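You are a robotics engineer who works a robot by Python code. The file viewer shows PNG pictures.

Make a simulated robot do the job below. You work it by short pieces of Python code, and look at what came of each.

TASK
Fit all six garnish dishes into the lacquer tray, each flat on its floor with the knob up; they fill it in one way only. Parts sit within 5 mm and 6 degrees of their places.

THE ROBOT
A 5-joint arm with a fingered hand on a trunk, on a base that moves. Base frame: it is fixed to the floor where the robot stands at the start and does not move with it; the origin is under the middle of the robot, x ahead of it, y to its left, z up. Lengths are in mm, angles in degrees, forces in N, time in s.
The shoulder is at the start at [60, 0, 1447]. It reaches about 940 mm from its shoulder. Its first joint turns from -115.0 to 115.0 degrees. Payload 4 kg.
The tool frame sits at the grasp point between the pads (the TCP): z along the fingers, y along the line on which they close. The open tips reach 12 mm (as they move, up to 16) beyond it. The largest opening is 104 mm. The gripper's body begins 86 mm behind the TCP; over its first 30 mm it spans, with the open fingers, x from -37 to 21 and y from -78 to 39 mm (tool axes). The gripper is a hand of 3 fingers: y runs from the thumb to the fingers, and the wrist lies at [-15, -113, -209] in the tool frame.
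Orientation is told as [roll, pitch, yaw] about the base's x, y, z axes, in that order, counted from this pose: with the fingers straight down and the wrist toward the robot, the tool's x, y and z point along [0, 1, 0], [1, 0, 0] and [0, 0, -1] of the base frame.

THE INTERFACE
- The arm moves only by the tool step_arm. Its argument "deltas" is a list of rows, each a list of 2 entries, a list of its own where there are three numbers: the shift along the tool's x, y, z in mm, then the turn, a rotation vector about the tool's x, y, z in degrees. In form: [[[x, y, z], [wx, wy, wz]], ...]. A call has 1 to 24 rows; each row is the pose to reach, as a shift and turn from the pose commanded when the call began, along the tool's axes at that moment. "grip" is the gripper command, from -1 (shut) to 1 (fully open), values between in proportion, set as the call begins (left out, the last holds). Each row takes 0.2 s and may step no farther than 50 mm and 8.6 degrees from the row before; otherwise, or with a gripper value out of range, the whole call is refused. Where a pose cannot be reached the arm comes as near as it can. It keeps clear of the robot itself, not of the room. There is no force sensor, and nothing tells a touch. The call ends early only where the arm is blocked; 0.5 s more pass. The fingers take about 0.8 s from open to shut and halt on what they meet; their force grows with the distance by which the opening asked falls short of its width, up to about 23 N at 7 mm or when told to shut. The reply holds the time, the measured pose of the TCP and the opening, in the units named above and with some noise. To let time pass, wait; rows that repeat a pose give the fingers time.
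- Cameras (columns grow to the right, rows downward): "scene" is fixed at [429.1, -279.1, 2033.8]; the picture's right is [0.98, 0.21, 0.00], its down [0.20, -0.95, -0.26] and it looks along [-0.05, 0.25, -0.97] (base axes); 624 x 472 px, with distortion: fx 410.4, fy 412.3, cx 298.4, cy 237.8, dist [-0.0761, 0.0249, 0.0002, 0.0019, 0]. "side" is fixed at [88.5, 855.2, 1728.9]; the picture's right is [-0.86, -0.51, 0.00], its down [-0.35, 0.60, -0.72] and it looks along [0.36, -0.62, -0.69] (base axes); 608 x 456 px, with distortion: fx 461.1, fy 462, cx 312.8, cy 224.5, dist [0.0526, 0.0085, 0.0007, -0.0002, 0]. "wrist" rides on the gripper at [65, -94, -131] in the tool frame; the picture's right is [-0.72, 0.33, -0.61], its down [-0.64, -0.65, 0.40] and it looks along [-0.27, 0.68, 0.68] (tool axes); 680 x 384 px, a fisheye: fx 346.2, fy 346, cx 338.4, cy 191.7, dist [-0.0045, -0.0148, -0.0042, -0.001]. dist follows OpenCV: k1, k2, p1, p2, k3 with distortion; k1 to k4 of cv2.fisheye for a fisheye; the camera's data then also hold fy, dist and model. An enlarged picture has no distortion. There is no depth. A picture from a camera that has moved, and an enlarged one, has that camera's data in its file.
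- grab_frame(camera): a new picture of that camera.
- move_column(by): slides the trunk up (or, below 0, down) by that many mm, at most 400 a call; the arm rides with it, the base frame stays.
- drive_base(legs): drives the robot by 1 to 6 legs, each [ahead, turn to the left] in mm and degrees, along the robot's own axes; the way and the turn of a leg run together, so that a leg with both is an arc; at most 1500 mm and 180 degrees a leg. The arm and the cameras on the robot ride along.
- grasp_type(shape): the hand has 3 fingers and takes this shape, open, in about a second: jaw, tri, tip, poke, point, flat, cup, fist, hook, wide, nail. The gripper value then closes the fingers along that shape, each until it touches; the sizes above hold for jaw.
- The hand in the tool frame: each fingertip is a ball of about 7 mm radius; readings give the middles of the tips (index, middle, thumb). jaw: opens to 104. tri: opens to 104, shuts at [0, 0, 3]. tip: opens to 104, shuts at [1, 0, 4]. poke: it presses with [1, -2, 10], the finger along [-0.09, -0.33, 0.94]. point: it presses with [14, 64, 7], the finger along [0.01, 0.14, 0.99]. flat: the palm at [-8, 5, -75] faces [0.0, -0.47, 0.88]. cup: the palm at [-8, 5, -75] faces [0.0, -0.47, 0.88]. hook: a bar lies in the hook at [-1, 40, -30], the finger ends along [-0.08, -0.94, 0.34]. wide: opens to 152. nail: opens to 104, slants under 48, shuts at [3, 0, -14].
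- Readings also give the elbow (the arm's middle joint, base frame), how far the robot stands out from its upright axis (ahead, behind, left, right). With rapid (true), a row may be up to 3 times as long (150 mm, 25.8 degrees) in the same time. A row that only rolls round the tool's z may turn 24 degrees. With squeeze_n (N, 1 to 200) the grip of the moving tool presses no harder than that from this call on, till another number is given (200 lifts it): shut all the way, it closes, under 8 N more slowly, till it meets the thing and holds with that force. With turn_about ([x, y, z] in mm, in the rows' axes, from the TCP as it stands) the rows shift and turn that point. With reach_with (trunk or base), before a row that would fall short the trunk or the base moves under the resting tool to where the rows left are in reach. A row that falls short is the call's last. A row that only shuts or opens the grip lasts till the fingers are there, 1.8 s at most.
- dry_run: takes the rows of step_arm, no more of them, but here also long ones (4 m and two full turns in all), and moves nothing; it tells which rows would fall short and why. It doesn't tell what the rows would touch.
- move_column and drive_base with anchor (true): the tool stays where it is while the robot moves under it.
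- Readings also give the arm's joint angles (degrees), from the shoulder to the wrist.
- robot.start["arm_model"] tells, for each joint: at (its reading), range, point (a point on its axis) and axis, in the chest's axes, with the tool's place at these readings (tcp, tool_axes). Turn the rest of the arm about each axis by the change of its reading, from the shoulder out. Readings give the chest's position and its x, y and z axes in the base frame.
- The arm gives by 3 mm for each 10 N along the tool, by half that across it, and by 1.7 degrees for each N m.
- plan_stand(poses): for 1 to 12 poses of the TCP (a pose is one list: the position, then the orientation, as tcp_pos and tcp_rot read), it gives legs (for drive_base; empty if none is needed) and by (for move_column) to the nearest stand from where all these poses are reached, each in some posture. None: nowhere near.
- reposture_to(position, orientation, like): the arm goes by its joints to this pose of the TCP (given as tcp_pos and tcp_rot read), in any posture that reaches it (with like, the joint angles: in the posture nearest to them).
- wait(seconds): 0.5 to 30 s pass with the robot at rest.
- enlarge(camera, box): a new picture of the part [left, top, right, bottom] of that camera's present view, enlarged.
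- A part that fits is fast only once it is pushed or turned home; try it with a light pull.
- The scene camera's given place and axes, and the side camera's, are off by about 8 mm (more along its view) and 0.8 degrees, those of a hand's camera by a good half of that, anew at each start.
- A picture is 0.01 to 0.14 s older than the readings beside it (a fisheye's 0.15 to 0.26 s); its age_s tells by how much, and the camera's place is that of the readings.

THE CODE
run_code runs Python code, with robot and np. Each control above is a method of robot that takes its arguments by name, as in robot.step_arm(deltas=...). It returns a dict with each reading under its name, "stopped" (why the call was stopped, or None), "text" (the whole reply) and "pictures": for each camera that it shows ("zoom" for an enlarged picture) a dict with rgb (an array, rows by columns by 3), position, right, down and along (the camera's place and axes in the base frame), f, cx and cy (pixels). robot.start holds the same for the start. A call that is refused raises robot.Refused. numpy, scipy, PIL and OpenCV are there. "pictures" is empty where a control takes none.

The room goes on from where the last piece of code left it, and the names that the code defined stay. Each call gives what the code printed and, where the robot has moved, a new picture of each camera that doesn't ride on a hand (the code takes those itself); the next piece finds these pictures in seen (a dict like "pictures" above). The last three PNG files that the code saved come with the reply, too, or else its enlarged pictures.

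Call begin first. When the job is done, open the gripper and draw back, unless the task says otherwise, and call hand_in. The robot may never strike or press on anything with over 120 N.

Request:
begin()

```text
The code runs in /workdir/runs/start0.
clock: 0.0
tcp_pos: [295.7, -140.7, 1019.9]
tcp_rot: [0.3, 0.0, -34.3]
grip_width: 103.7
shape: jaw
fingertips: [[6.3, 57.8, 3.1], [-11.1, 59.6, 3.4], [0.3, -59.3, 1.6]]
joint angles: [33.9, 67.1, 0.0, 146.7, 0.0, -70.8, 0.4]
elbow: [331.1, -183.8, 1542.4]
trunk travel left (down, up): [-960.0, 30.0]
robot x, y, heading: [0.6, 1.0, -0.0]
stands out: [415.0, 286.0, 326.0, 326.0]
chest position: [-0.2, 1.3, 1447.1]
chest axes: [[1.0, 0.0, 0.0], [0.0, 1.0, 0.0], [0.0, 0.0, 1.0]]
at 0 s; pictures: scene, side
```

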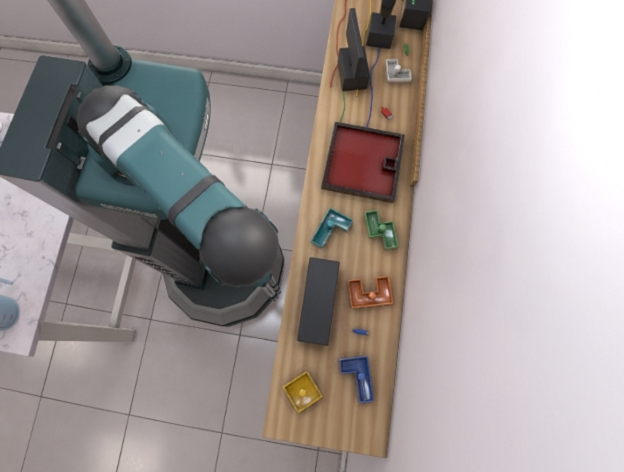

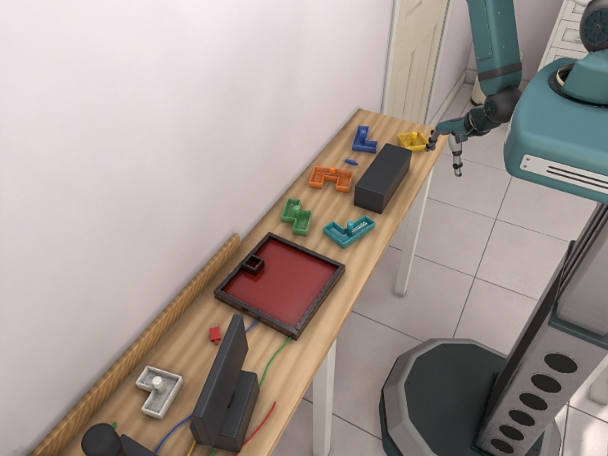

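```python
import json
print({k:v for k,v in robot.start.items() if k not in ('pictures',)})
from PIL import Image
def save(p,name):
    Image.fromarray(p['rgb']).save(name)
def info(p):
    return {k:v for k,v in p.items() if k!='rgb'}
r=robot.enlarge(camera='scene',box=[300,100,430,230]); z1=r['pictures']['zoom']; save(z1,'z1.png'); print(info(z1), z1['rgb'].shape)
r=robot.enlarge(camera='scene',box=[290,195,420,325]); z2=r['pictures']['zoom']; save(z2,'z2.png')
r=robot.enlarge(camera='scene',box=[270,310,400,440]); z3=r['pictures']['zoom']; save(z3,'z3.png')
```

```text
{'stopped': None, 'text': 'clock: 0.0\ntcp_pos: [295.7, -140.7, 1019.9]\ntcp_rot: [0.3, 0.0, -34.3]\ngrip_width: 103.7\nshape: jaw\nfingertips: [[6.3, 57.8, 3.1], [-11.1, 59.6, 3.4], [0.3, -59.3, 1.6]]\njoint angles: [33.9, 67.1, 0.0, 146.7, 0.0, -70.8, 0.4]\nelbow: [331.1, -183.8, 1542.4]\ntrunk travel left (down, up): [-960.0, 30.0]\nrobot x, y, heading: [0.6, 1.0, -0.0]\nstands out: [415.0, 286.0, 326.0, 326.0]\nchest position: [-0.2, 1.3, 1447.1]\nchest axes: [[1.0, 0.0, 0.0], [0.0, 1.0, 0.0], [0.0, 0.0, 1.0]]', 'clock': 0.0, 'tcp_pos': [295.7, -140.7, 1019.9], 'tcp_rot': [0.3, 0.0, -34.3], 'grip_width': 103.7, 'shape': 'jaw', 'fingertips': [[6.3, 57.8, 3.1], [-11.1, 59.6, 3.4], [0.3, -59.3, 1.6]], 'joint angles': [33.9, 67.1, 0.0, 146.7, 0.0, -70.8, 0.4], 'elbow': [331.1, -183.8, 1542.4], 'trunk travel left (down, up)': [-960.0, 30.0], 'robot x, y, heading': [0.6, 1.0, -0.0], 'stands out': [415.0, 286.0, 326.0, 326.0], 'chest position': [-0.2, 1.3, 1447.1], 'chest axes': [[1.0, 0.0, 0.0], [0.0, 1.0, 0.0], [0.0, 0.0, 1.0]], 'arm_model': {'at': [33.88, 67.1, 0.0, 146.68, 0.0, -70.78, 0.41], 'range': [[-112.0, 112.0], [-18.0, 155.0], [0.0, 0.0], [2.0, 147.0], [0.0, 0.0], [-115.0, 115.0], [-172.0, 172.0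]], 'point': [[60.0, 0.0, -99.9], [60.0, 0.0, 0.1], [137.8, -52.3, 39.7], [331.6, -182.4, 97.7], [305.0, -164.5, -17.4], [193.7, -89.8, -217.8], [228.6, -113.3, -273.7]], 'axis': [[0.0, 0.0, -1.0], [0.5575, 0.8302, 0.0], [0.0, 0.0, 0.0], [0.5575, 0.8302, 0.0], [0.0, 0.0, 0.0], [0.5575, 0.8302, 0.0], [0.4996, -0.3355, -0.7986]], 'slides': [False, False, False, False, False, False, False], 'tcp': [296.5, -140.4, -427.0], 'tool_axes': [[0.5622, 0.827, 0.0043], [0.827, -0.5623, 0.0], [0.0024, 0.0036, -1.0]]}}
{'position': array([ 429.1, -279.1, 2033.8]), 'right': array([0.9785, 0.2065, 0.    ]), 'down': array([ 0.1996, -0.9457, -0.2567]), 'along': array([-0.053 ,  0.2511, -0.9665]), 'f': 1470.9, 'cx': 70.2, 'cy': 498.9, 'age_s': 0.091} (471, 624, 3)
at 0 s; pictures: z1.png, z2.png, z3.png
```

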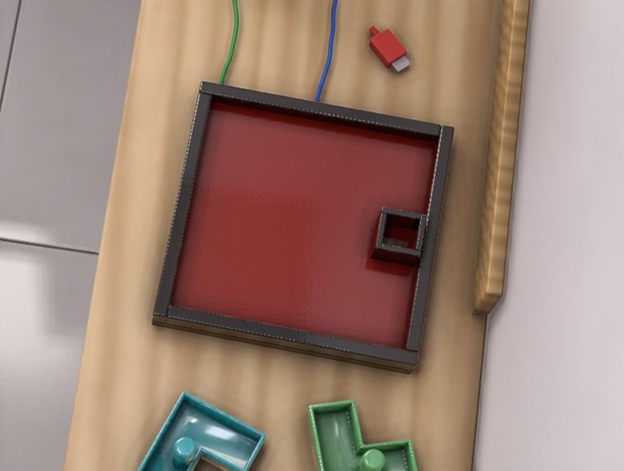

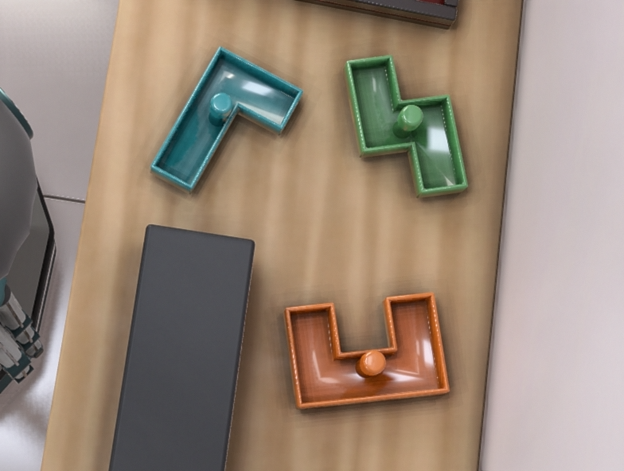

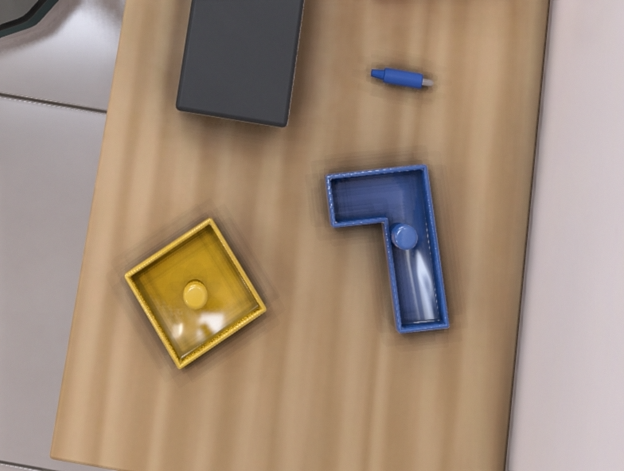

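```python
r=robot.enlarge(camera='scene',box=[340,20,450,110]); z4=r['pictures']['zoom']; save(z4,'z1.png')
r=robot.enlarge(camera='side',box=[200,190,400,350]); z5=r['pictures']['zoom']; save(z5,'z2.png')
r=robot.enlarge(camera='side',box=[280,110,440,230]); z6=r['pictures']['zoom']; save(z6,'z3.png')
```

```text
at 0 s; pictures: z1.png, z2.png, z3.png
```

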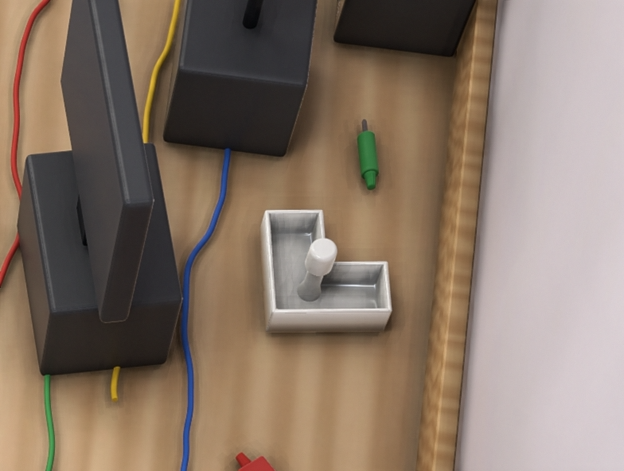

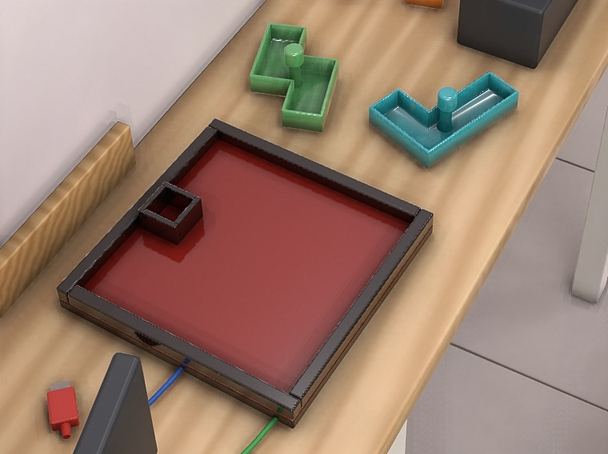

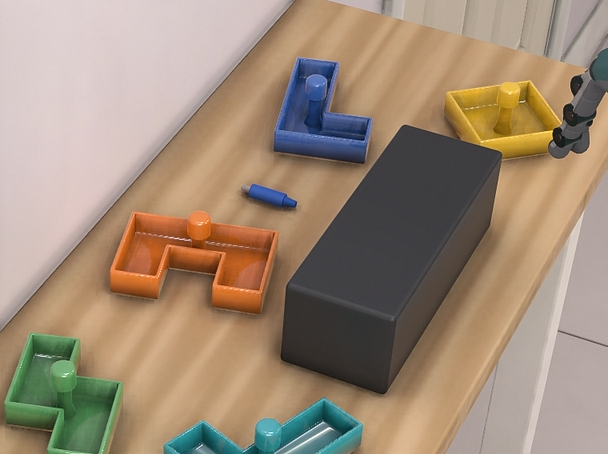

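```python
import cv2
def ray(p,u,v):
    d=np.array(p['right'])*(u-p['cx'])/p['f']+np.array(p['down'])*(v-p['cy'])/p.get('fy',p['f'])+np.array(p['along'])
    return np.array(p['position'],float),d/np.linalg.norm(d)
def tri(*obs):
    A=np.zeros((3,3));b=np.zeros(3);rs=[]
    for p,u,v in obs:
        o,d=ray(p,u,v);M=np.eye(3)-np.outer(d,d);A+=M;b+=M@o;rs.append((o,M))
    x=np.linalg.solve(A,b)
    return x.round(1),[round(float(np.linalg.norm(M@(x-o))),1) for o,M in rs]
def onz(p,u,v,z):
    o,d=ray(p,u,v);return o+d*(z-o[2])/d[2]
print('tray outer top')
print(tri((z1,201,82),(z5,297,409)))
print(tri((z1,454,127),(z5,57,290)))
print(tri((z1,418,366),(z5,215,119)))
print(tri((z1,152,319),(z5,433,213)))
print('knobs')
print('teal',tri((z2,221,103),(z5,448,94)))
print('green',tri((z2,411,116),(z5,294,49)))
print('orange',tri((z2,373,362),(z6,199,217)))
print('blue',tri((z3,405,236),(z6,316,81)))
print('yellow',tri((z3,195,294),(z6,509,88)))
print('teal rim',tri((z2,221,46),(z5,428,153)),tri((z2,303,91),(z5,370,108)),tri((z2,151,169),(z5,518,91)))
print('orange rim',tri((z2,285,308),(z6,264,292)),tri((z2,434,293),(z6,110,270)),tri((z2,450,391),(z6,133,212)),tri((z2,298,408),(z6,279,232)))
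print('box',tri((z2,148,225),(z6,394,320)),tri((z2,255,240),(z6,286,285)),tri((z3,176,108),(z6,502,152)),tri((z3,287,126),(z6,403,124)))
print('table',tri((z3,51,457),(z6,608,70)))
print(info(seen['scene']) if 'seen' in globals() else None)
print(info(robot.start['pictures']['scene']))
```

```text
tray outer top
(array([395.2, 404.8, 892.7]), [5.5, 5.5])
(array([617.3, 407.2, 892.5]), [4.3, 4.3])
(array([617.9, 184.2, 894. ]), [5.2, 5.2])
(array([396.8, 182. , 890.1]), [4.4, 4.4])
knobs
teal (array([442.5,  69.8, 915.1]), [5.6, 5.6])
green (array([591.4,  89.4, 917.4]), [4.5, 4.5])
orange (array([ 592.2, -107.4,  920.5]), [5.1, 5.1])
blue (array([ 597.8, -320. ,  923.2]), [6.5, 6.5])
yellow (array([ 455. , -390.7,  923. ]), [8.0, 8.0])
teal rim (array([433.5, 124.2, 892.5]), [6.0, 6.0]) (array([505.5, 100.2, 892.5]), [5.8, 5.8]) (array([398.5,  11.8, 892.3]), [5.8, 5.8])
orange rim (array([521.1, -77.1, 897.4]), [6.5, 6.5]) (array([632.9, -41.7, 897.9]), [5.4, 5.4]) (array([ 655.4, -113.9,  897.9]), [6.1, 6.1]) (array([ 544.7, -150. ,  896.5]), [6.1, 6.1])
box (array([405.6, -44.3, 942.5]), [6.3, 6.3]) (array([486.6, -39.5, 944.3]), [5.9, 5.9]) (array([ 415.4, -266.4,  946.7]), [7.4, 7.4]) (array([ 496.8, -262.4,  947.6]), [7.3, 7.3])
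table (array([ 391.2, -519.7,  889.2]), [7.0, 7.0])
{'position': array([ 429.1, -279.1, 2033.8]), 'right': array([0.9785, 0.2065, 0.    ]), 'down': array([ 0.1996, -0.9457, -0.2567]), 'along': array([-0.053 ,  0.2511, -0.9665]), 'f': 410.4, 'cx': 298.4, 'cy': 237.8, 'fy': 412.3, 'dist': array([-0.0761,  0.0249,  0.0002,  0.0019,  0.    ]), 'model': 'radial', 'age_s': 0.091}
{'position': array([ 429.1, -279.1, 2033.8]), 'right': array([0.9785, 0.2065, 0.    ]), 'down': array([ 0.1996, -0.9457, -0.2567]), 'along': array([-0.053 ,  0.2511, -0.9665]), 'f': 410.4, 'cx': 298.4, 'cy': 237.8, 'fy': 412.3, 'dist': array([-0.0761,  0.0249,  0.0002,  0.0019,  0.    ]), 'model': 'radial', 'age_s': 0.091}
at 0 s; pictures: none, as the robot has not moved
```

```python
P={'teal':[(0,0),(1,0),(0,-1),(0,-2)],'blue':[(0,0),(-1,0),(0,-1),(0,-2)],'green':[(0,0),(0,-1),(1,-1),(1,-2)],
   'orange':[(0,0),(-1,0),(1,0),(-1,1),(1,1)],'white':[(0,0),(1,0),(0,1)],'yellow':[(0,0),(1,0),(0,1),(1,1)]}
def rot(c,k):
    for _ in range(k): c=[(-y,x) for x,y in c]
    return c
def solve(block):
    free={(i,j) for i in range(5) for j in range(5)}-{block}
    sols=[]
    def rec(free,left,cur):
        if not left: sols.append(dict(cur));return
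        t=min(free)
        for n in left:
            seen_=set()
            for k in range(4):
                c=rot(P[n],k);m=min(c);cc=frozenset((x-m[0]+t[0],y-m[1]+t[1]) for x,y in c)
                if cc in seen_: continue
                seen_.add(cc)
                if cc<=free: rec(free-cc,[l for l in left if l!=n],cur+[(n,(k,cc))])
    rec(free,list(P),[])
    return sols
for s in solve((4,2)):
    print({n:v[0]*90 for n,v in s.items()})
    for j in range(4,-1,-1):
        print(' '.join(next((n[0] for n,v in s.items() if (i,j) in v[1]),'#') for i in range(5)))
from scipy.spatial.transform import Rotation as Rot
from scipy.optimize import least_squares
AM=robot.start['arm_model']
def fk(q):
    R=np.array(AM['tool_axes']).T; p=np.array(AM['tcp'],float)
    for i in range(6,-1,-1):
        a=np.array(AM['axis'][i])
        if not a.any(): continue
        Ri=Rot.from_rotvec(a/np.linalg.norm(a)*np.radians(q[i]-AM['at'][i])).as_matrix()
        pt=np.array(AM['point'][i]); p=pt+Ri@(p-pt); R=Ri@R
    return p,R
p,R=fk(AM['at'])
print(R.T@np.array(AM['axis'][6]), R.T@(np.array(AM['point'][6])-p), R.T@(np.array(AM['point'][5])-p))
print(fk([0,67.1,0,146.7,0,-70.8,0]))
```

```text
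{'orange': 0, 'teal': 0, 'blue': 90, 'green': 90, 'yellow': 0, 'white': 90}
t t g g w
t g g w w
t b b b #
o b o y y
o o o y y
[-1.7360000e-05  6.0182085e-01  7.9859124e-01] [ -15.10249  -71.39163 -153.3654 ] [ -15.0484  -113.46798 -209.26456]
(array([ 334.413497  ,   15.02504689, -427.00758818]), array([[ 1.18807436e-05,  1.00005514e+00, -2.69755438e-05],
       [ 1.00000816e+00, -9.45805447e-05,  1.99403422e-05],
       [-6.53975423e-06,  1.25009658e-05, -1.00000936e+00]]))
at 0 s; pictures: none, as the robot has not moved
```

```python
r=robot.enlarge(camera='scene',box=[320,0,450,100]); z7=r['pictures']['zoom']; save(z7,'z1.png')
r=robot.enlarge(camera='side',box=[70,300,290,456]); z8=r['pictures']['zoom']; save(z8,'z2.png')
r=robot.grab_frame(camera='wrist'); w0=r['pictures']['wrist']; save(w0,'z3.png'); print(info(w0)); print(r['text'])
def rayd(p,u,v):
    if p.get('model') is None or 'dist' not in p: return ray(p,u,v)
    K=np.array([[p['f'],0,p['cx']],[0,p['fy'],p['cy']],[0,0,1.]])
    pt=np.array([[[u,v]]],float)
    if p['model']=='radial': x,y=cv2.undistortPoints(pt,K,np.array(p['dist']))[0,0]
    else: x,y=cv2.fisheye.undistortPoints(pt,K,np.array(p['dist']))[0,0]
    d=np.array(p['right'])*x+np.array(p['down'])*y+np.array(p['along'])
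    return np.array(p['position'],float),d/np.linalg.norm(d)
def onz(p,u,v,z):
    o,d=rayd(p,u,v);return (o+d*(z-o[2])/d[2]).round(1)
S0=robot.start['pictures']['scene'];D0=robot.start['pictures']['side']
for nm,u,v,z in [('marble corner',33,355,750),('marble',70,218,750),('marble foot',133,335,0),('marble foot2',135,250,0),('wall',200,66,0),('wall',318,85,0),('base',283,270,200),('base',230,325,200),('base',167,285,200),('chest',210,85,1400),('chest',200,150,1400),('tab edge',263,437,872),('tab edge',335,0,872),('wall',386,457,872)]:
    print(nm,onz(S0,u,v,z))
for nm,u,v,z in [('leg',400,295,0),('base',381,400,200),('base',440,340,200)]:
    print(nm,onz(D0,u,v,z))
```

```text
{'position': array([ 255.4,  -35.7, 1150.6]), 'right': array([-0.1371, -0.7804,  0.61  ]), 'down': array([-0.899 , -0.1605, -0.4074]), 'along': array([ 0.4159, -0.6043, -0.6796]), 'f': 346.2, 'cx': 338.4, 'cy': 191.7, 'fy': 346.0, 'dist': array([-0.0045, -0.0148, -0.0042, -0.001 ]), 'model': 'fisheye', 'age_s': 0.221}
taken
marble corner [-373.7 -484.2  750. ]
marble [-407.7  -37.1  750. ]
marble foot [-375.8 -398.9    0. ]
marble foot2 [-494.    11.9    0. ]
wall [-465.1 1148.3    0. ]
wall [ 240.3 1158.4    0. ]
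base [291.3  35.8 200. ]
base [ 115.3 -251.7  200. ]
base [-208.8 -141.1  200. ]
chest [ 179.7  130.  1400. ]
chest [ 197.7    2.1 1400. ]
tab edge [ 385.3 -525.9  872. ]
tab edge [311.8 902.5 872. ]
wall [ 711.1 -508.1  872. ]
leg [ 409.8 -498.5    0. ]
base [258.  105.2 200. ]
base [ 161.9 -221.8  200. ]
at 0 s; pictures: z1.png, z2.png, z3.png
```

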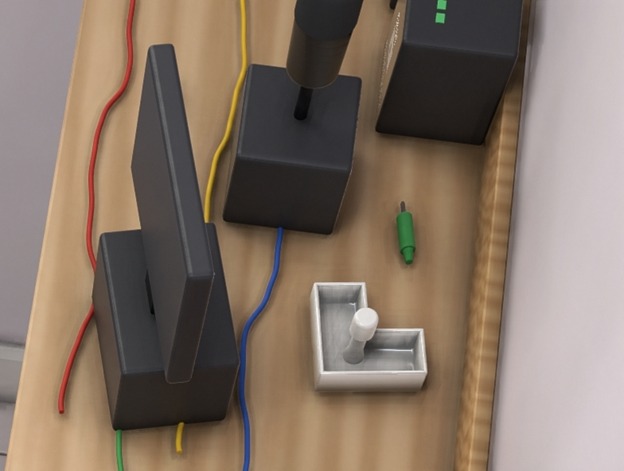

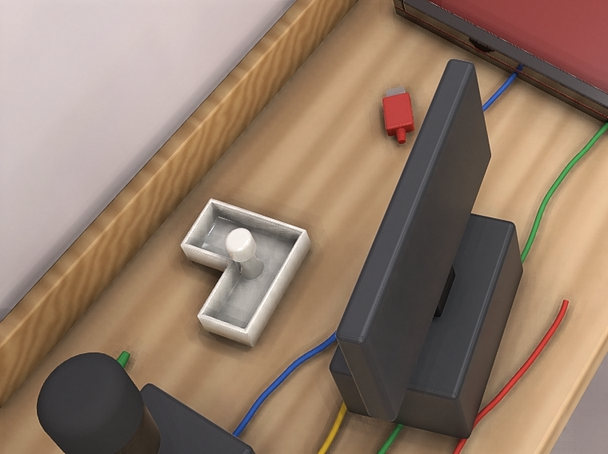

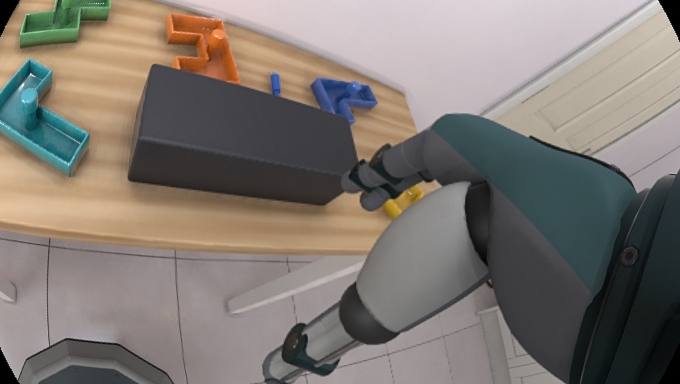

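```python
print('mon top near',tri((z7,202,275),(z8,462,62)))
print('mon top far',tri((z7,162,47),(z8,350,343)))
print('mon base',tri((z7,112,360),(z8,516,222)),tri((z7,100,234),(z8,461,408)))
print('white knob',tri((z7,366,316),(z8,239,238)))
print('white rim',tri((z7,315,374),(z8,306,229)),tri((z7,426,373),(z8,212,198)),tri((z7,313,283),(z8,246,334)),tri((z7,425,329),(z8,181,245)),tri((z7,365,283),(z8,198,316)))
print('white bottom',tri((z7,315,390),(z8,311,243)))
print('mic base',tri((z7,352,165),(z8,148,384)))
print('mic top', tri((z7,330,-5),(z8,88,395)))
print('strip',tri((z1,502,292),(z5,118,122)),tri((z1,478,295),(z5,131,126)))
for nm,u,v in [('edge',51,457)]: print(onz(z3,u,v,872))
print(onz(z1,140,0,872),onz(z1,65,470,872),onz(z7,84,0,872),onz(z7,3,470,872))
print(onz(z1,478,470,872),onz(z3,505,470,872))
```

```text
mon top near (array([ 438.7,  517.8, 1065.9]), [3.4, 3.4])
mon top far (array([ 384.5,  686.5, 1062.2]), [3.3, 3.3])
mon base (array([393. , 538.9, 944.3]), [1.2, 1.2]) (array([361.6, 649.7, 928. ]), [5.4, 5.4])
white knob (array([560.8, 631.8, 915.7]), [3.4, 3.4])
white rim (array([536.5, 596.3, 892.5]), [1.4, 1.4]) (array([612.8, 612.3, 892.2]), [3.5, 3.5]) (array([522.3, 672.7, 890.6]), [2.8, 2.8]) (array([606.7, 649.3, 891.1]), [4.1, 4.1]) (array([559. , 679.9, 890.7]), [3.4, 3.4])
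white bottom (array([538.7, 597. , 872.7]), [3.3, 3.3])
mic base (array([529.3, 736.1, 937.5]), [4.5, 4.5])
mic top (array([ 488.6,  770.9, 1044.3]), [0.3, 0.3])
strip (array([671.7, 250.9, 920.3]), [4.4, 4.4]) (array([656.7, 247.1, 918. ]), [1.0, 1.0])
[ 383.8 -525.4  872. ]
[331.  489.3 872. ] [356.1  45.9 872. ] [311.9 909.6 872. ] [331.2 487.  872. ]
[688.1 116.  872. ] [ 711.  -465.2  872. ]
at 0 s; pictures: none, as the robot has not moved
```

```python
import time
L=[robot.wait(seconds=0.5) for _ in range(10)]
for k in ['tcp_pos','tcp_rot','robot x, y, heading','chest position','joint angles','grip_width']:
    a=np.array([l[k] for l in L]);print(k,a.mean(0).round(2),a.std(0).round(2))
R0=np.array([[0,1,0],[1,0,0],[0,0,-1.]]).T
def Rtool(rpy): return Rot.from_euler('xyz',rpy,degrees=True).as_matrix()@R0
def rpy_of(R): return Rot.from_matrix(R@R0.T).as_euler('xyz',degrees=True)
print(Rtool(robot.start['tcp_rot']).T.round(4))
print(robot.dry_run(deltas=[[[0,0,-100],[0,0,0]]])['text'])
print(robot.dry_run(deltas=[[[0,0,-100],[0,0,10]]])['text'])
```

```text
tcp_pos [ 295.7  -140.67 1019.9 ] [0.   0.05 0.  ]
tcp_rot [  0.3   0.  -34.3] [0. 0. 0.]
robot x, y, heading [0.6 1.  0. ] [0. 0. 0.]
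chest position [-2.0000e-01  1.3000e+00  1.4471e+03] [0. 0. 0.]
joint angles [ 33.9  67.1   0.  146.7   0.  -70.8   0.4] [0. 0. 0. 0. 0. 0. 0.]
grip_width 103.7 0.0
[[ 0.5635  0.8261  0.0052]
 [ 0.8261 -0.5635 -0.    ]
 [ 0.003   0.0043 -1.    ]]
would fall short: row 1 (row 1: joint 3 at its end (1 is at the shoulder); short by 100.0 mm and 0.0 degrees; the last pose is in reach with the trunk moved by -750.0 mm; with reach_with the robot looks for a place from which the rows are in reach)
fingertips at the last pose, as now bent (base frame): [[348.0, -168.0, 1116.0], [339.0, -183.0, 1115.0], [248.0, -108.0, 1117.0]]
would fall short: row 1 (row 1: joint 3 at its end (1 is at the shoulder); short by 100.0 mm and 10.0 degrees; no clear posture reaches the last pose from here; with reach_with the robot looks for a place from which the rows are in reach)
fingertips at the last pose, as now bent (base frame): [[342.0, -177.0, 1116.0], [331.0, -190.0, 1115.0], [254.0, -100.0, 1117.0]]
at 5 s; pictures: scene, side
```

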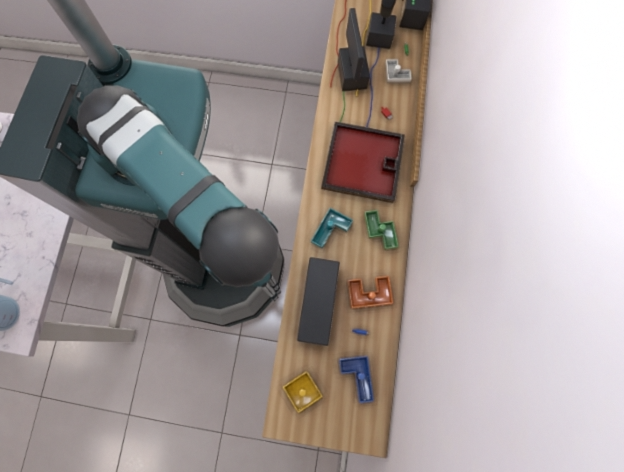

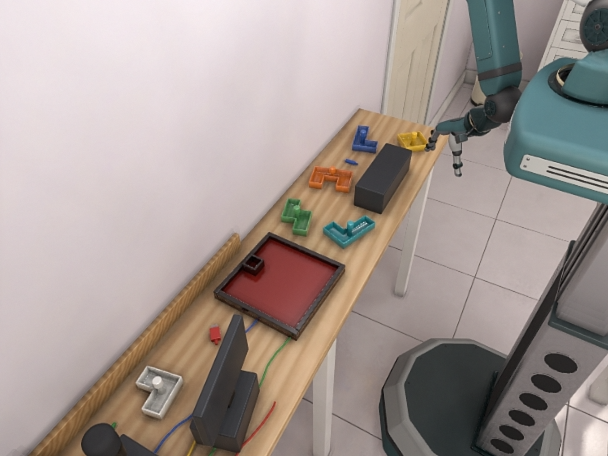

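```python
ST=L[-1]
def upd(r):
    global ST
    if 'tcp_pos' in r: ST=r
    if r.get('stopped'): print('STOPPED',r['stopped'])
    return r
def cur(): return np.array(ST['tcp_pos'],float),Rtool(ST['tcp_rot'])
def Rz(a): return Rot.from_euler('z',a,degrees=True).as_matrix()
def shoulder(st=None):
    st=st or ST
    x,y,h=st['robot x, y, heading']
    return np.array([x+60*np.cos(np.radians(h)),y+60*np.sin(np.radians(h))])
AX=np.array([0,0.6018,0.7986]); WR=np.array([-15.05,-113.47,-209.26])
def Rfeas(P,roll=0,pitch=0,S=None):
    # tool rotation that the 5-joint arm can have at P; roll about the hand's own axis, pitch>0 tips fingers outward
    S=shoulder() if S is None else S
    Rl=Rot.from_euler('y',-pitch,degrees=True).as_matrix()@R0@Rot.from_rotvec(AX*np.radians(roll)).as_matrix()
    lat=-(Rl@WR)[1]
    d=np.array(P[:2])-S; rho=np.hypot(*d)
    psi=np.degrees(np.arctan2(d[1],d[0])-np.arcsin(lat/rho))
    return Rz(psi)@Rl
def rollpitch(R,P):
    f=lambda x: Rot.from_matrix(Rfeas(P,x[0],x[1]).T@R).as_rotvec()
    return least_squares(f,[0,0]).x
def rows_for(P,roll=0,pitch=0,step=25,astep=4):
    p,R=cur();P=np.array(P,float)
    r0,p0=rollpitch(R,p)
    Rt=Rfeas(P,roll,pitch)
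    ang=np.degrees(Rot.from_matrix(R.T@Rt).magnitude())
    n=int(max(1,np.ceil(np.linalg.norm(P-p)/step),np.ceil(ang/astep)))
    n=min(n,24)
    rows=[]
    for i in range(1,n+1):
        t=i/n;Pi=p+(P-p)*t;Ri=Rfeas(Pi,r0+(roll-r0)*t,p0+(pitch-p0)*t)
        rows.append([(R.T@(Pi-p)).round(3).tolist(),np.degrees(Rot.from_matrix(R.T@Ri).as_rotvec()).round(3).tolist()])
    return rows
def goto(P,roll=0,pitch=0,step=25,astep=4,quiet=False,**kw):
    rows=rows_for(P,roll,pitch,step,astep)
    r=upd(robot.step_arm(deltas=rows,**kw))
    p,R=cur()
    if not quiet: print('at',p,'err',(p-np.array(P)).round(1),'rot',r['tcp_rot'],'want',rpy_of(Rfeas(P,roll,pitch)).round(1),'q',[r['joint angles'][i] for i in (0,1,3,5,6)],'w',r['grip_width'])
    return r
def fkw(st):
    p,R=fk(st['joint angles']);x,y,h=st['robot x, y, heading']
    Rb=Rz(h); return Rb@p+np.array([x,y,st['chest position'][2]]),Rb@R
print(robot.dry_run(deltas=rows_for([380,-100,1040]))['text'])
r=goto([380,-100,1040]); print(r['text']); print(fkw(r)[0],rpy_of(fkw(r)[1]))
r=goto([450,0,1040]); print(fkw(r)[0],rpy_of(fkw(r)[1]))
r=robot.grab_frame(camera='wrist'); w=r['pictures']['wrist']; save(w,'z1.png'); print(info(w))
r=robot.enlarge(camera='wrist',box=[170,0,510,192]); w=r['pictures']['zoom']; save(w,'z2.png'); print(info(w),w['rgb'].shape)
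```

```text
every row is in reach
fingertips at the last pose, as now bent (base frame): [[437.0, -114.0, 1036.0], [432.0, -130.0, 1035.0], [325.0, -79.0, 1038.0]]
at [ 381.3  -99.8 1039.6] err [ 1.3  0.2 -0.4] rot [0.0, 0.0, -19.8] want [  0.    0.  -20.1] q [19.8, 58.0, 141.9, -56.8, 0.0] w 103.7
clock: 6.5
tcp_pos: [381.3, -99.8, 1039.6]
tcp_rot: [0.0, 0.0, -19.8]
grip_width: 103.7
shape: jaw
fingertips: [[6.3, 57.8, 3.1], [-11.1, 59.6, 3.4], [0.3, -59.3, 1.6]]
joint angles: [19.8, 58.0, 0.0, 141.9, 0.0, -56.8, 0.0]
elbow: [350.4, -104.6, 1596.1]
joints allow a turn about the tool's z of: [0.0, 0.0]
trunk travel left (down, up): [-960.0, 30.0]
robot x, y, heading: [0.6, 1.0, -0.0]
stands out: [452.0, 286.0, 326.0, 326.0]
chest position: [-0.2, 1.1, 1447.1]
chest axes: [[1.0, 0.0, 0.0], [0.0, 1.0, 0.0002], [0.0, -0.0002, 1.0]]
[ 381.0150342   -98.39002272 1039.71742198] [ 3.82615724e-04  1.00414675e-01 -1.98030498e+01]
at [ 4.4930e+02 -9.0000e-01  1.0403e+03] err [-0.7 -0.9  0.3] rot [0.1, -0.2, -2.4] want [ 0.   0.  -2.4] q [2.3, 56.2, 134.2, -47.6, 0.2] w 103.7
[4.50668626e+02 4.88832273e-01 1.04055747e+03] [ 0.1213079  -0.19941631 -2.46277597]
{'position': array([ 358.9,   68.6, 1170.5]), 'right': array([ 0.2927, -0.735 ,  0.6116]), 'down': array([-0.6787, -0.6103, -0.4085]), 'along': array([ 0.6735, -0.2956, -0.6775]), 'f': 346.2, 'cx': 338.4, 'cy': 191.7, 'fy': 346.0, 'dist': array([-0.0045, -0.0148, -0.0042, -0.001 ]), 'model': 'fisheye', 'age_s': 0.222}
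{'position': array([ 358.9,   68.6, 1170.5]), 'right': array([ 0.2927, -0.735 ,  0.6116]), 'down': array([-0.6787, -0.6103, -0.4085]), 'along': array([ 0.6735, -0.2956, -0.6775]), 'f': 554.3, 'cx': 335.9, 'cy': 531.7, 'age_s': 0.222} (680, 680, 3)
at 8 s; pictures: scene, side, z1.png, z2.png
```

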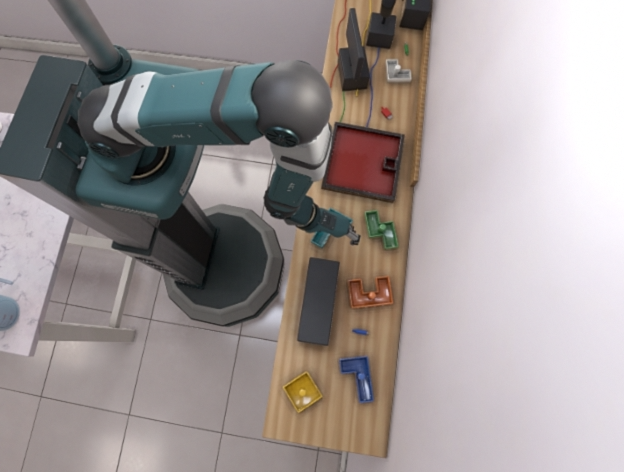

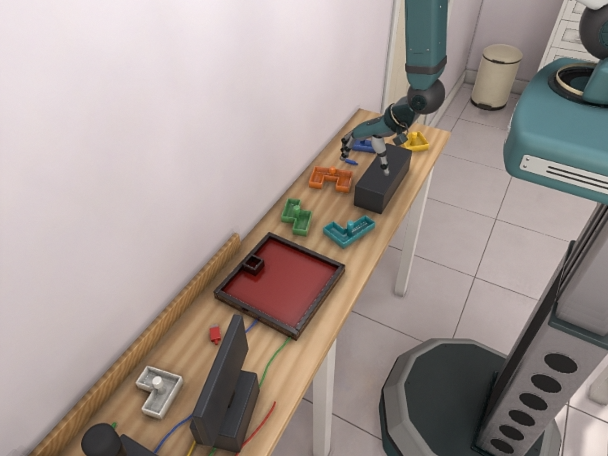

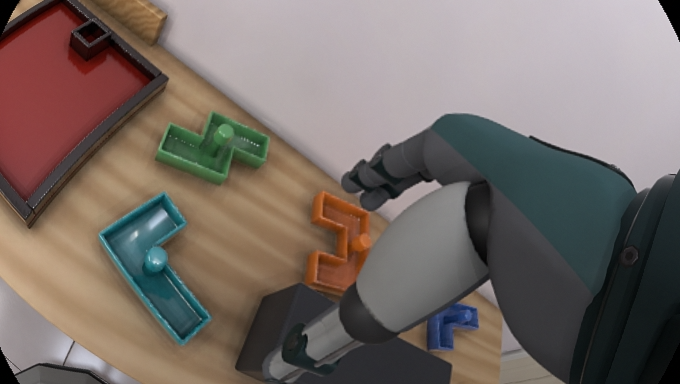

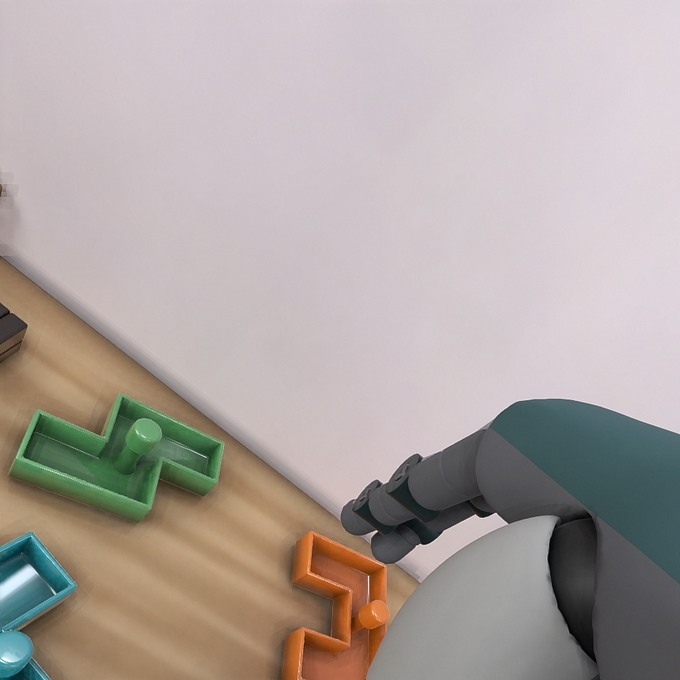

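```python
r=upd(robot.grasp_type(shape='tri')); print(r['fingertips'],r['grip_width'])
for g in [-0.3,-0.6,-0.8]:
    r=upd(robot.step_arm(deltas=[[[0,0,0],[0,0,0]]],grip=g)); print('tri',g,r['fingertips'],r['grip_width'])
r=upd(robot.grasp_type(shape='jaw')); print(r['fingertips'],r['grip_width'])
for g in [-0.3,-0.6,-0.8,-0.3]:
    r=upd(robot.step_arm(deltas=[[[0,0,0],[0,0,0]]],grip=g)); print('jaw',g,r['fingertips'],r['grip_width'])
def proj(p,X):
    X=np.atleast_2d(np.array(X,float))
    M=np.array([p['right'],p['down'],p['along']],float)
    c=(X-np.array(p['position']))@M.T
    x=c[:,0]/c[:,2];y=c[:,1]/c[:,2]
    if 'dist' in p and p.get('model')=='fisheye':
        rr=np.hypot(c[:,0],c[:,1]);th=np.arctan2(rr,c[:,2]);k=p['dist']
        td=th*(1+k[0]*th**2+k[1]*th**4+k[2]*th**6+k[3]*th**8)
        x=c[:,0]/np.maximum(rr,1e-9)*td;y=c[:,1]/np.maximum(rr,1e-9)*td
    elif 'dist' in p:
        k=p['dist'];r2=x*x+y*y;s=1+k[0]*r2+k[1]*r2**2+k[4]*r2**3
        x,y=x*s+2*k[2]*x*y+k[3]*(r2+2*x*x),y*s+k[2]*(r2+2*y*y)+2*k[3]*x*y
    return np.stack([x*p['f']+p['cx'],y*p.get('fy',p['f'])+p['cy']],1)
FULL={'scene':S0,'side':D0}
def zoom(cam,X,margin=1.15,minw=0):
    if cam=='wrist':
        base=robot.grab_frame(camera='wrist')['pictures']['wrist']
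    else: base=FULL[cam]
    H,W=base['rgb'].shape[:2]
    uv=proj(base,X);lo=uv.min(0);hi=uv.max(0);c=(lo+hi)/2;h=np.maximum((hi-lo)/2*margin,minw/2)
    box=[int(max(0,c[0]-h[0])),int(max(0,c[1]-h[1])),int(min(W,c[0]+h[0])),int(min(H,c[1]+h[1]))]
    z=robot.enlarge(camera=cam,box=box)['pictures']['zoom'];z=dict(z);z['cam']=cam;z['st']=ST;z['box']=box
    return z
def around(c,r,z0=872,z1=920): return [[c[0]+a*r,c[1]+b*r,z] for a,b in [(1,0),(0,1),(-1,0),(0,-1),(.7,.7),(.7,-.7),(-.7,.7),(-.7,-.7)] for z in (z0,z1)]
goto([455,60,985])
a=zoom('wrist',around((442,70),65));save(a,'z1.png');print(info(a)['f'],a['box'],a['rgb'].shape)
b=zoom('wrist',around((591,89),65));save(b,'z2.png')
save(robot.grab_frame(camera='wrist')['pictures']['wrist'],'z3.png')
```

```text
[[8.2, 57.7, 2.7], [-8.9, 58.5, 4.3], [0.3, -59.3, 1.6]] 102.5
tri -0.3 [[9.1, 25.7, 4.2], [-9.2, 24.4, 4.1], [0.2, -26.4, 3.4]] 36.3
tri -0.6 [[9.0, 16.3, 3.7], [-9.2, 16.1, 3.5], [0.3, -16.4, 2.7]] 18.9
tri -0.8 [[8.7, 11.9, 3.3], [-9.1, 12.4, 3.9], [-1.1, -11.4, 2.9]] 9.8
[[6.6, 54.1, 3.5], [-11.2, 56.0, 5.0], [0.2, -58.8, 1.6]] 99.9
jaw -0.3 [[5.5, 25.2, 3.7], [-11.2, 24.5, 3.5], [0.0, -25.1, 3.3]] 35.1
jaw -0.6 [[6.8, 13.3, 3.1], [-10.9, 14.6, 3.5], [0.7, -9.6, 1.0]] 17.4
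jaw -0.8 [[6.0, 11.5, 4.0], [-11.2, 13.2, 4.6], [0.0, -12.2, 2.8]] 10.1
jaw -0.3 [[6.5, 24.9, 3.7], [-11.5, 25.4, 3.9], [-0.5, -26.0, 3.0]] 35.8
at [456.5  59.9 983.9] err [ 1.5 -0.1 -1.1] rot [0.0, 0.3, 6.3] want [0.  0.  6.3] q [-6.3, 66.3, 125.9, -48.9, 0.1] w 36.0
789.4 [123, 178, 345, 384] (680, 680, 3)
at 20 s; pictures: scene, side, z1.png, z2.png, z3.png
```

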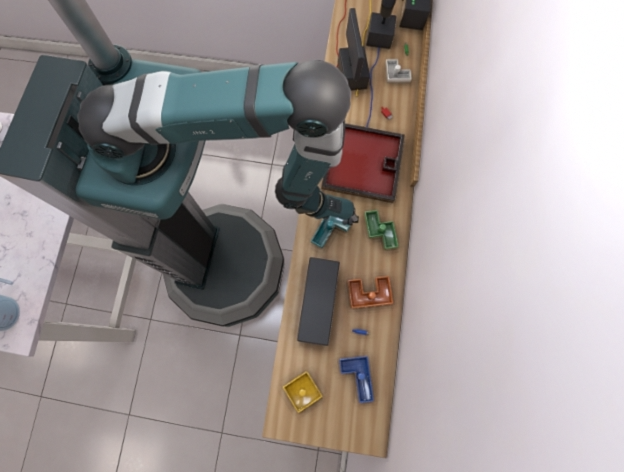

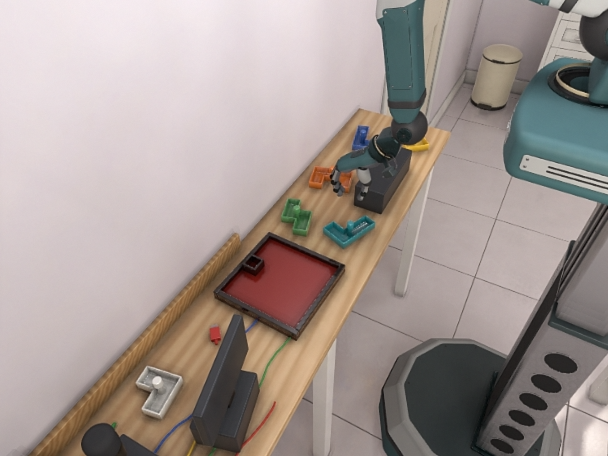

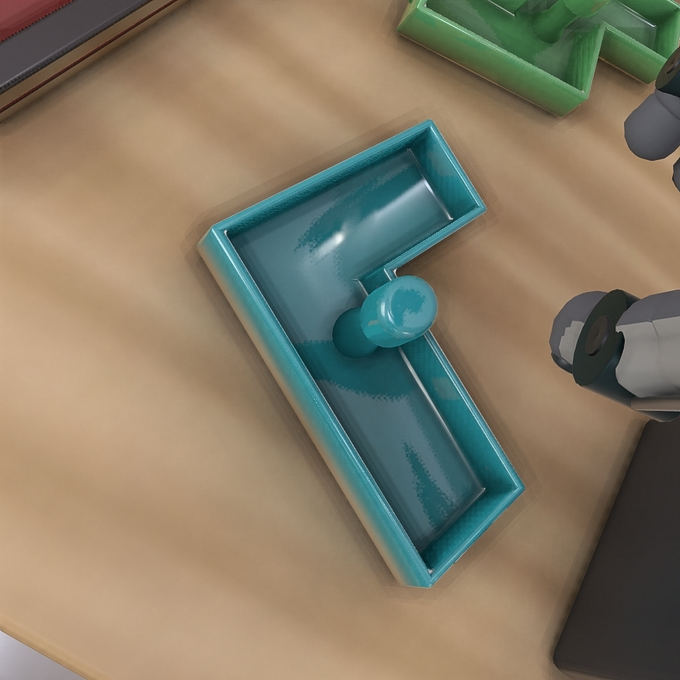

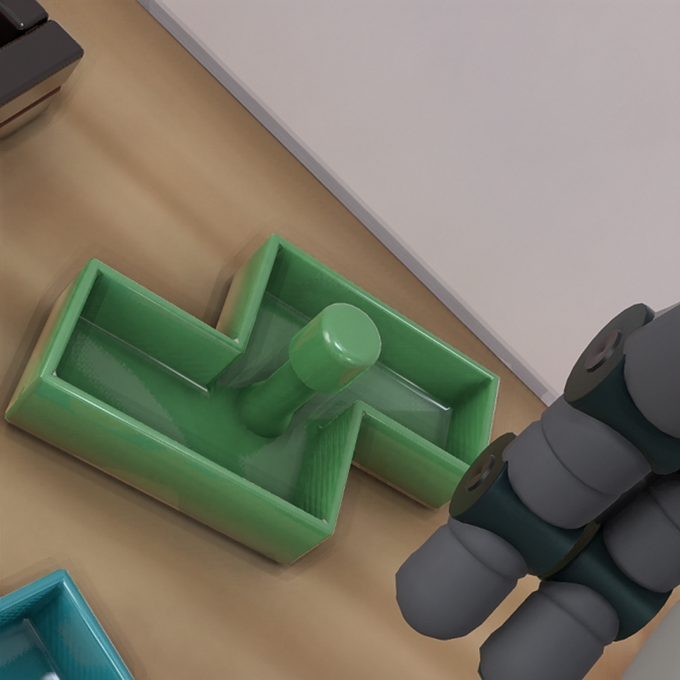

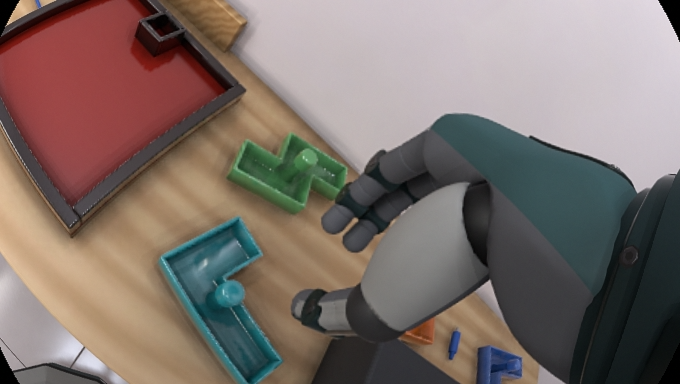

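```python
import pickle
VIEWS=[]
def addv(z,objs): z['objs']=objs; VIEWS.append(z); return z
addv(a,['teal']);addv(b,['green'])
CEN={'teal':(445,70),'green':(591,89),'orange':(590,-100),'blue':(595,-320),'yellow':(455,-391),'white':(561,632),'tray':(507,294)}
TRAYC=[[x,y,z] for x in (396,618) for y in (183,406) for z in (872,893)]
def wz(n):
    return addv(zoom('wrist',TRAYC if n=='tray' else around(CEN[n],65),margin=1.1),[n])
goto([560,50,975]); wz('green')
goto([590,80,970],roll=20); wz('green')
goto([540,90,985],roll=-20); wz('green')
goto([480,120,1010],pitch=-20); wz('green');wz('teal')
goto([560,60,1030],pitch=15); wz('green')
goto([440,30,1000]); wz('teal')
goto([500,200,1000]); wz('tray')
goto([540,270,1020]); wz('tray')
goto([480,270,1040],pitch=-15); wz('tray')
def mosaic(ims,name,n=3,s=450):
    rows=(len(ims)+n-1)//n;M=np.zeros((rows*s,n*s,3),np.uint8)
    for i,im in enumerate(ims):
        h,w=im.shape[:2];k=s/max(h,w);t=cv2.resize(im,(int(w*k),int(h*k)),interpolation=cv2.INTER_AREA)
        M[i//n*s:i//n*s+t.shape[0],i%n*s:i%n*s+t.shape[1]]=t
    Image.fromarray(M).save(name)
mosaic([v['rgb'] for v in VIEWS],'z1.png',4,340)
save(VIEWS[-2],'z2.png');save(VIEWS[-3],'z3.png')
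```

```text
at [559.4  50.7 976.1] err [-0.6  0.7  1.1] rot [0.0, 0.1, 3.9] want [0.  0.  3.9] q [-4.0, 68.4, 108.1, -33.5, 0.0] w 36.0
at [590.3  81.2 969.1] err [ 0.3  1.2 -0.9] rot [11.9, 1.7, -10.3] want [ 11.9   1.7 -10.2] q [-5.7, 71.1, 101.5, -29.6, 20.2] w 36.0
at [539.7  88.3 985.4] err [-0.3 -1.7  0.4] rot [-12.0, 1.6, 26.2] want [-11.9   1.7  26.1] q [-10.2, 66.2, 111.6, -34.9, -20.1] w 36.0
at [ 480.9  120.4 1009. ] err [ 0.9  0.4 -1. ] rot [0.0, 19.9, 14.0] want [ 0.  20.  13.9] q [-14.1, 58.9, 112.3, -8.5, 0.1] w 36.1
at [ 559.5   57.9 1032.1] err [-0.5 -2.1  2.1] rot [-0.1, -15.0, 4.9] want [  0. -15.   5.] q [-5.0, 64.3, 119.1, -55.5, 0.0] w 36.1
at [439.1  32.  997.8] err [-0.9  2.  -2.2] rot [0.2, 0.0, 2.2] want [0.  0.  2.1] q [-2.5, 64.4, 130.6, -52.0, 0.4] w 36.1
at [502.  199.2 999.4] err [ 2.  -0.8 -0.6] rot [0.0, 0.5, 22.5] want [ 0.   0.  22.6] q [-22.5, 63.7, 114.0, -34.4, 0.0] w 36.1
at [ 540.   270.4 1020.5] err [0.  0.4 0.5] rot [-0.1, -0.4, 27.9] want [ 0.   0.  27.7] q [-27.8, 63.0, 104.3, -24.6, -0.1] w 36.1
at [ 478.4  270.3 1040.5] err [-1.6  0.3  0.5] rot [0.0, 14.8, 30.9] want [ 0.  15.  30.9] q [-31.1, 56.7, 106.6, -5.5, 0.1] w 36.1
at 36 s; pictures: scene, side, z1.png, z2.png, z3.png
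```

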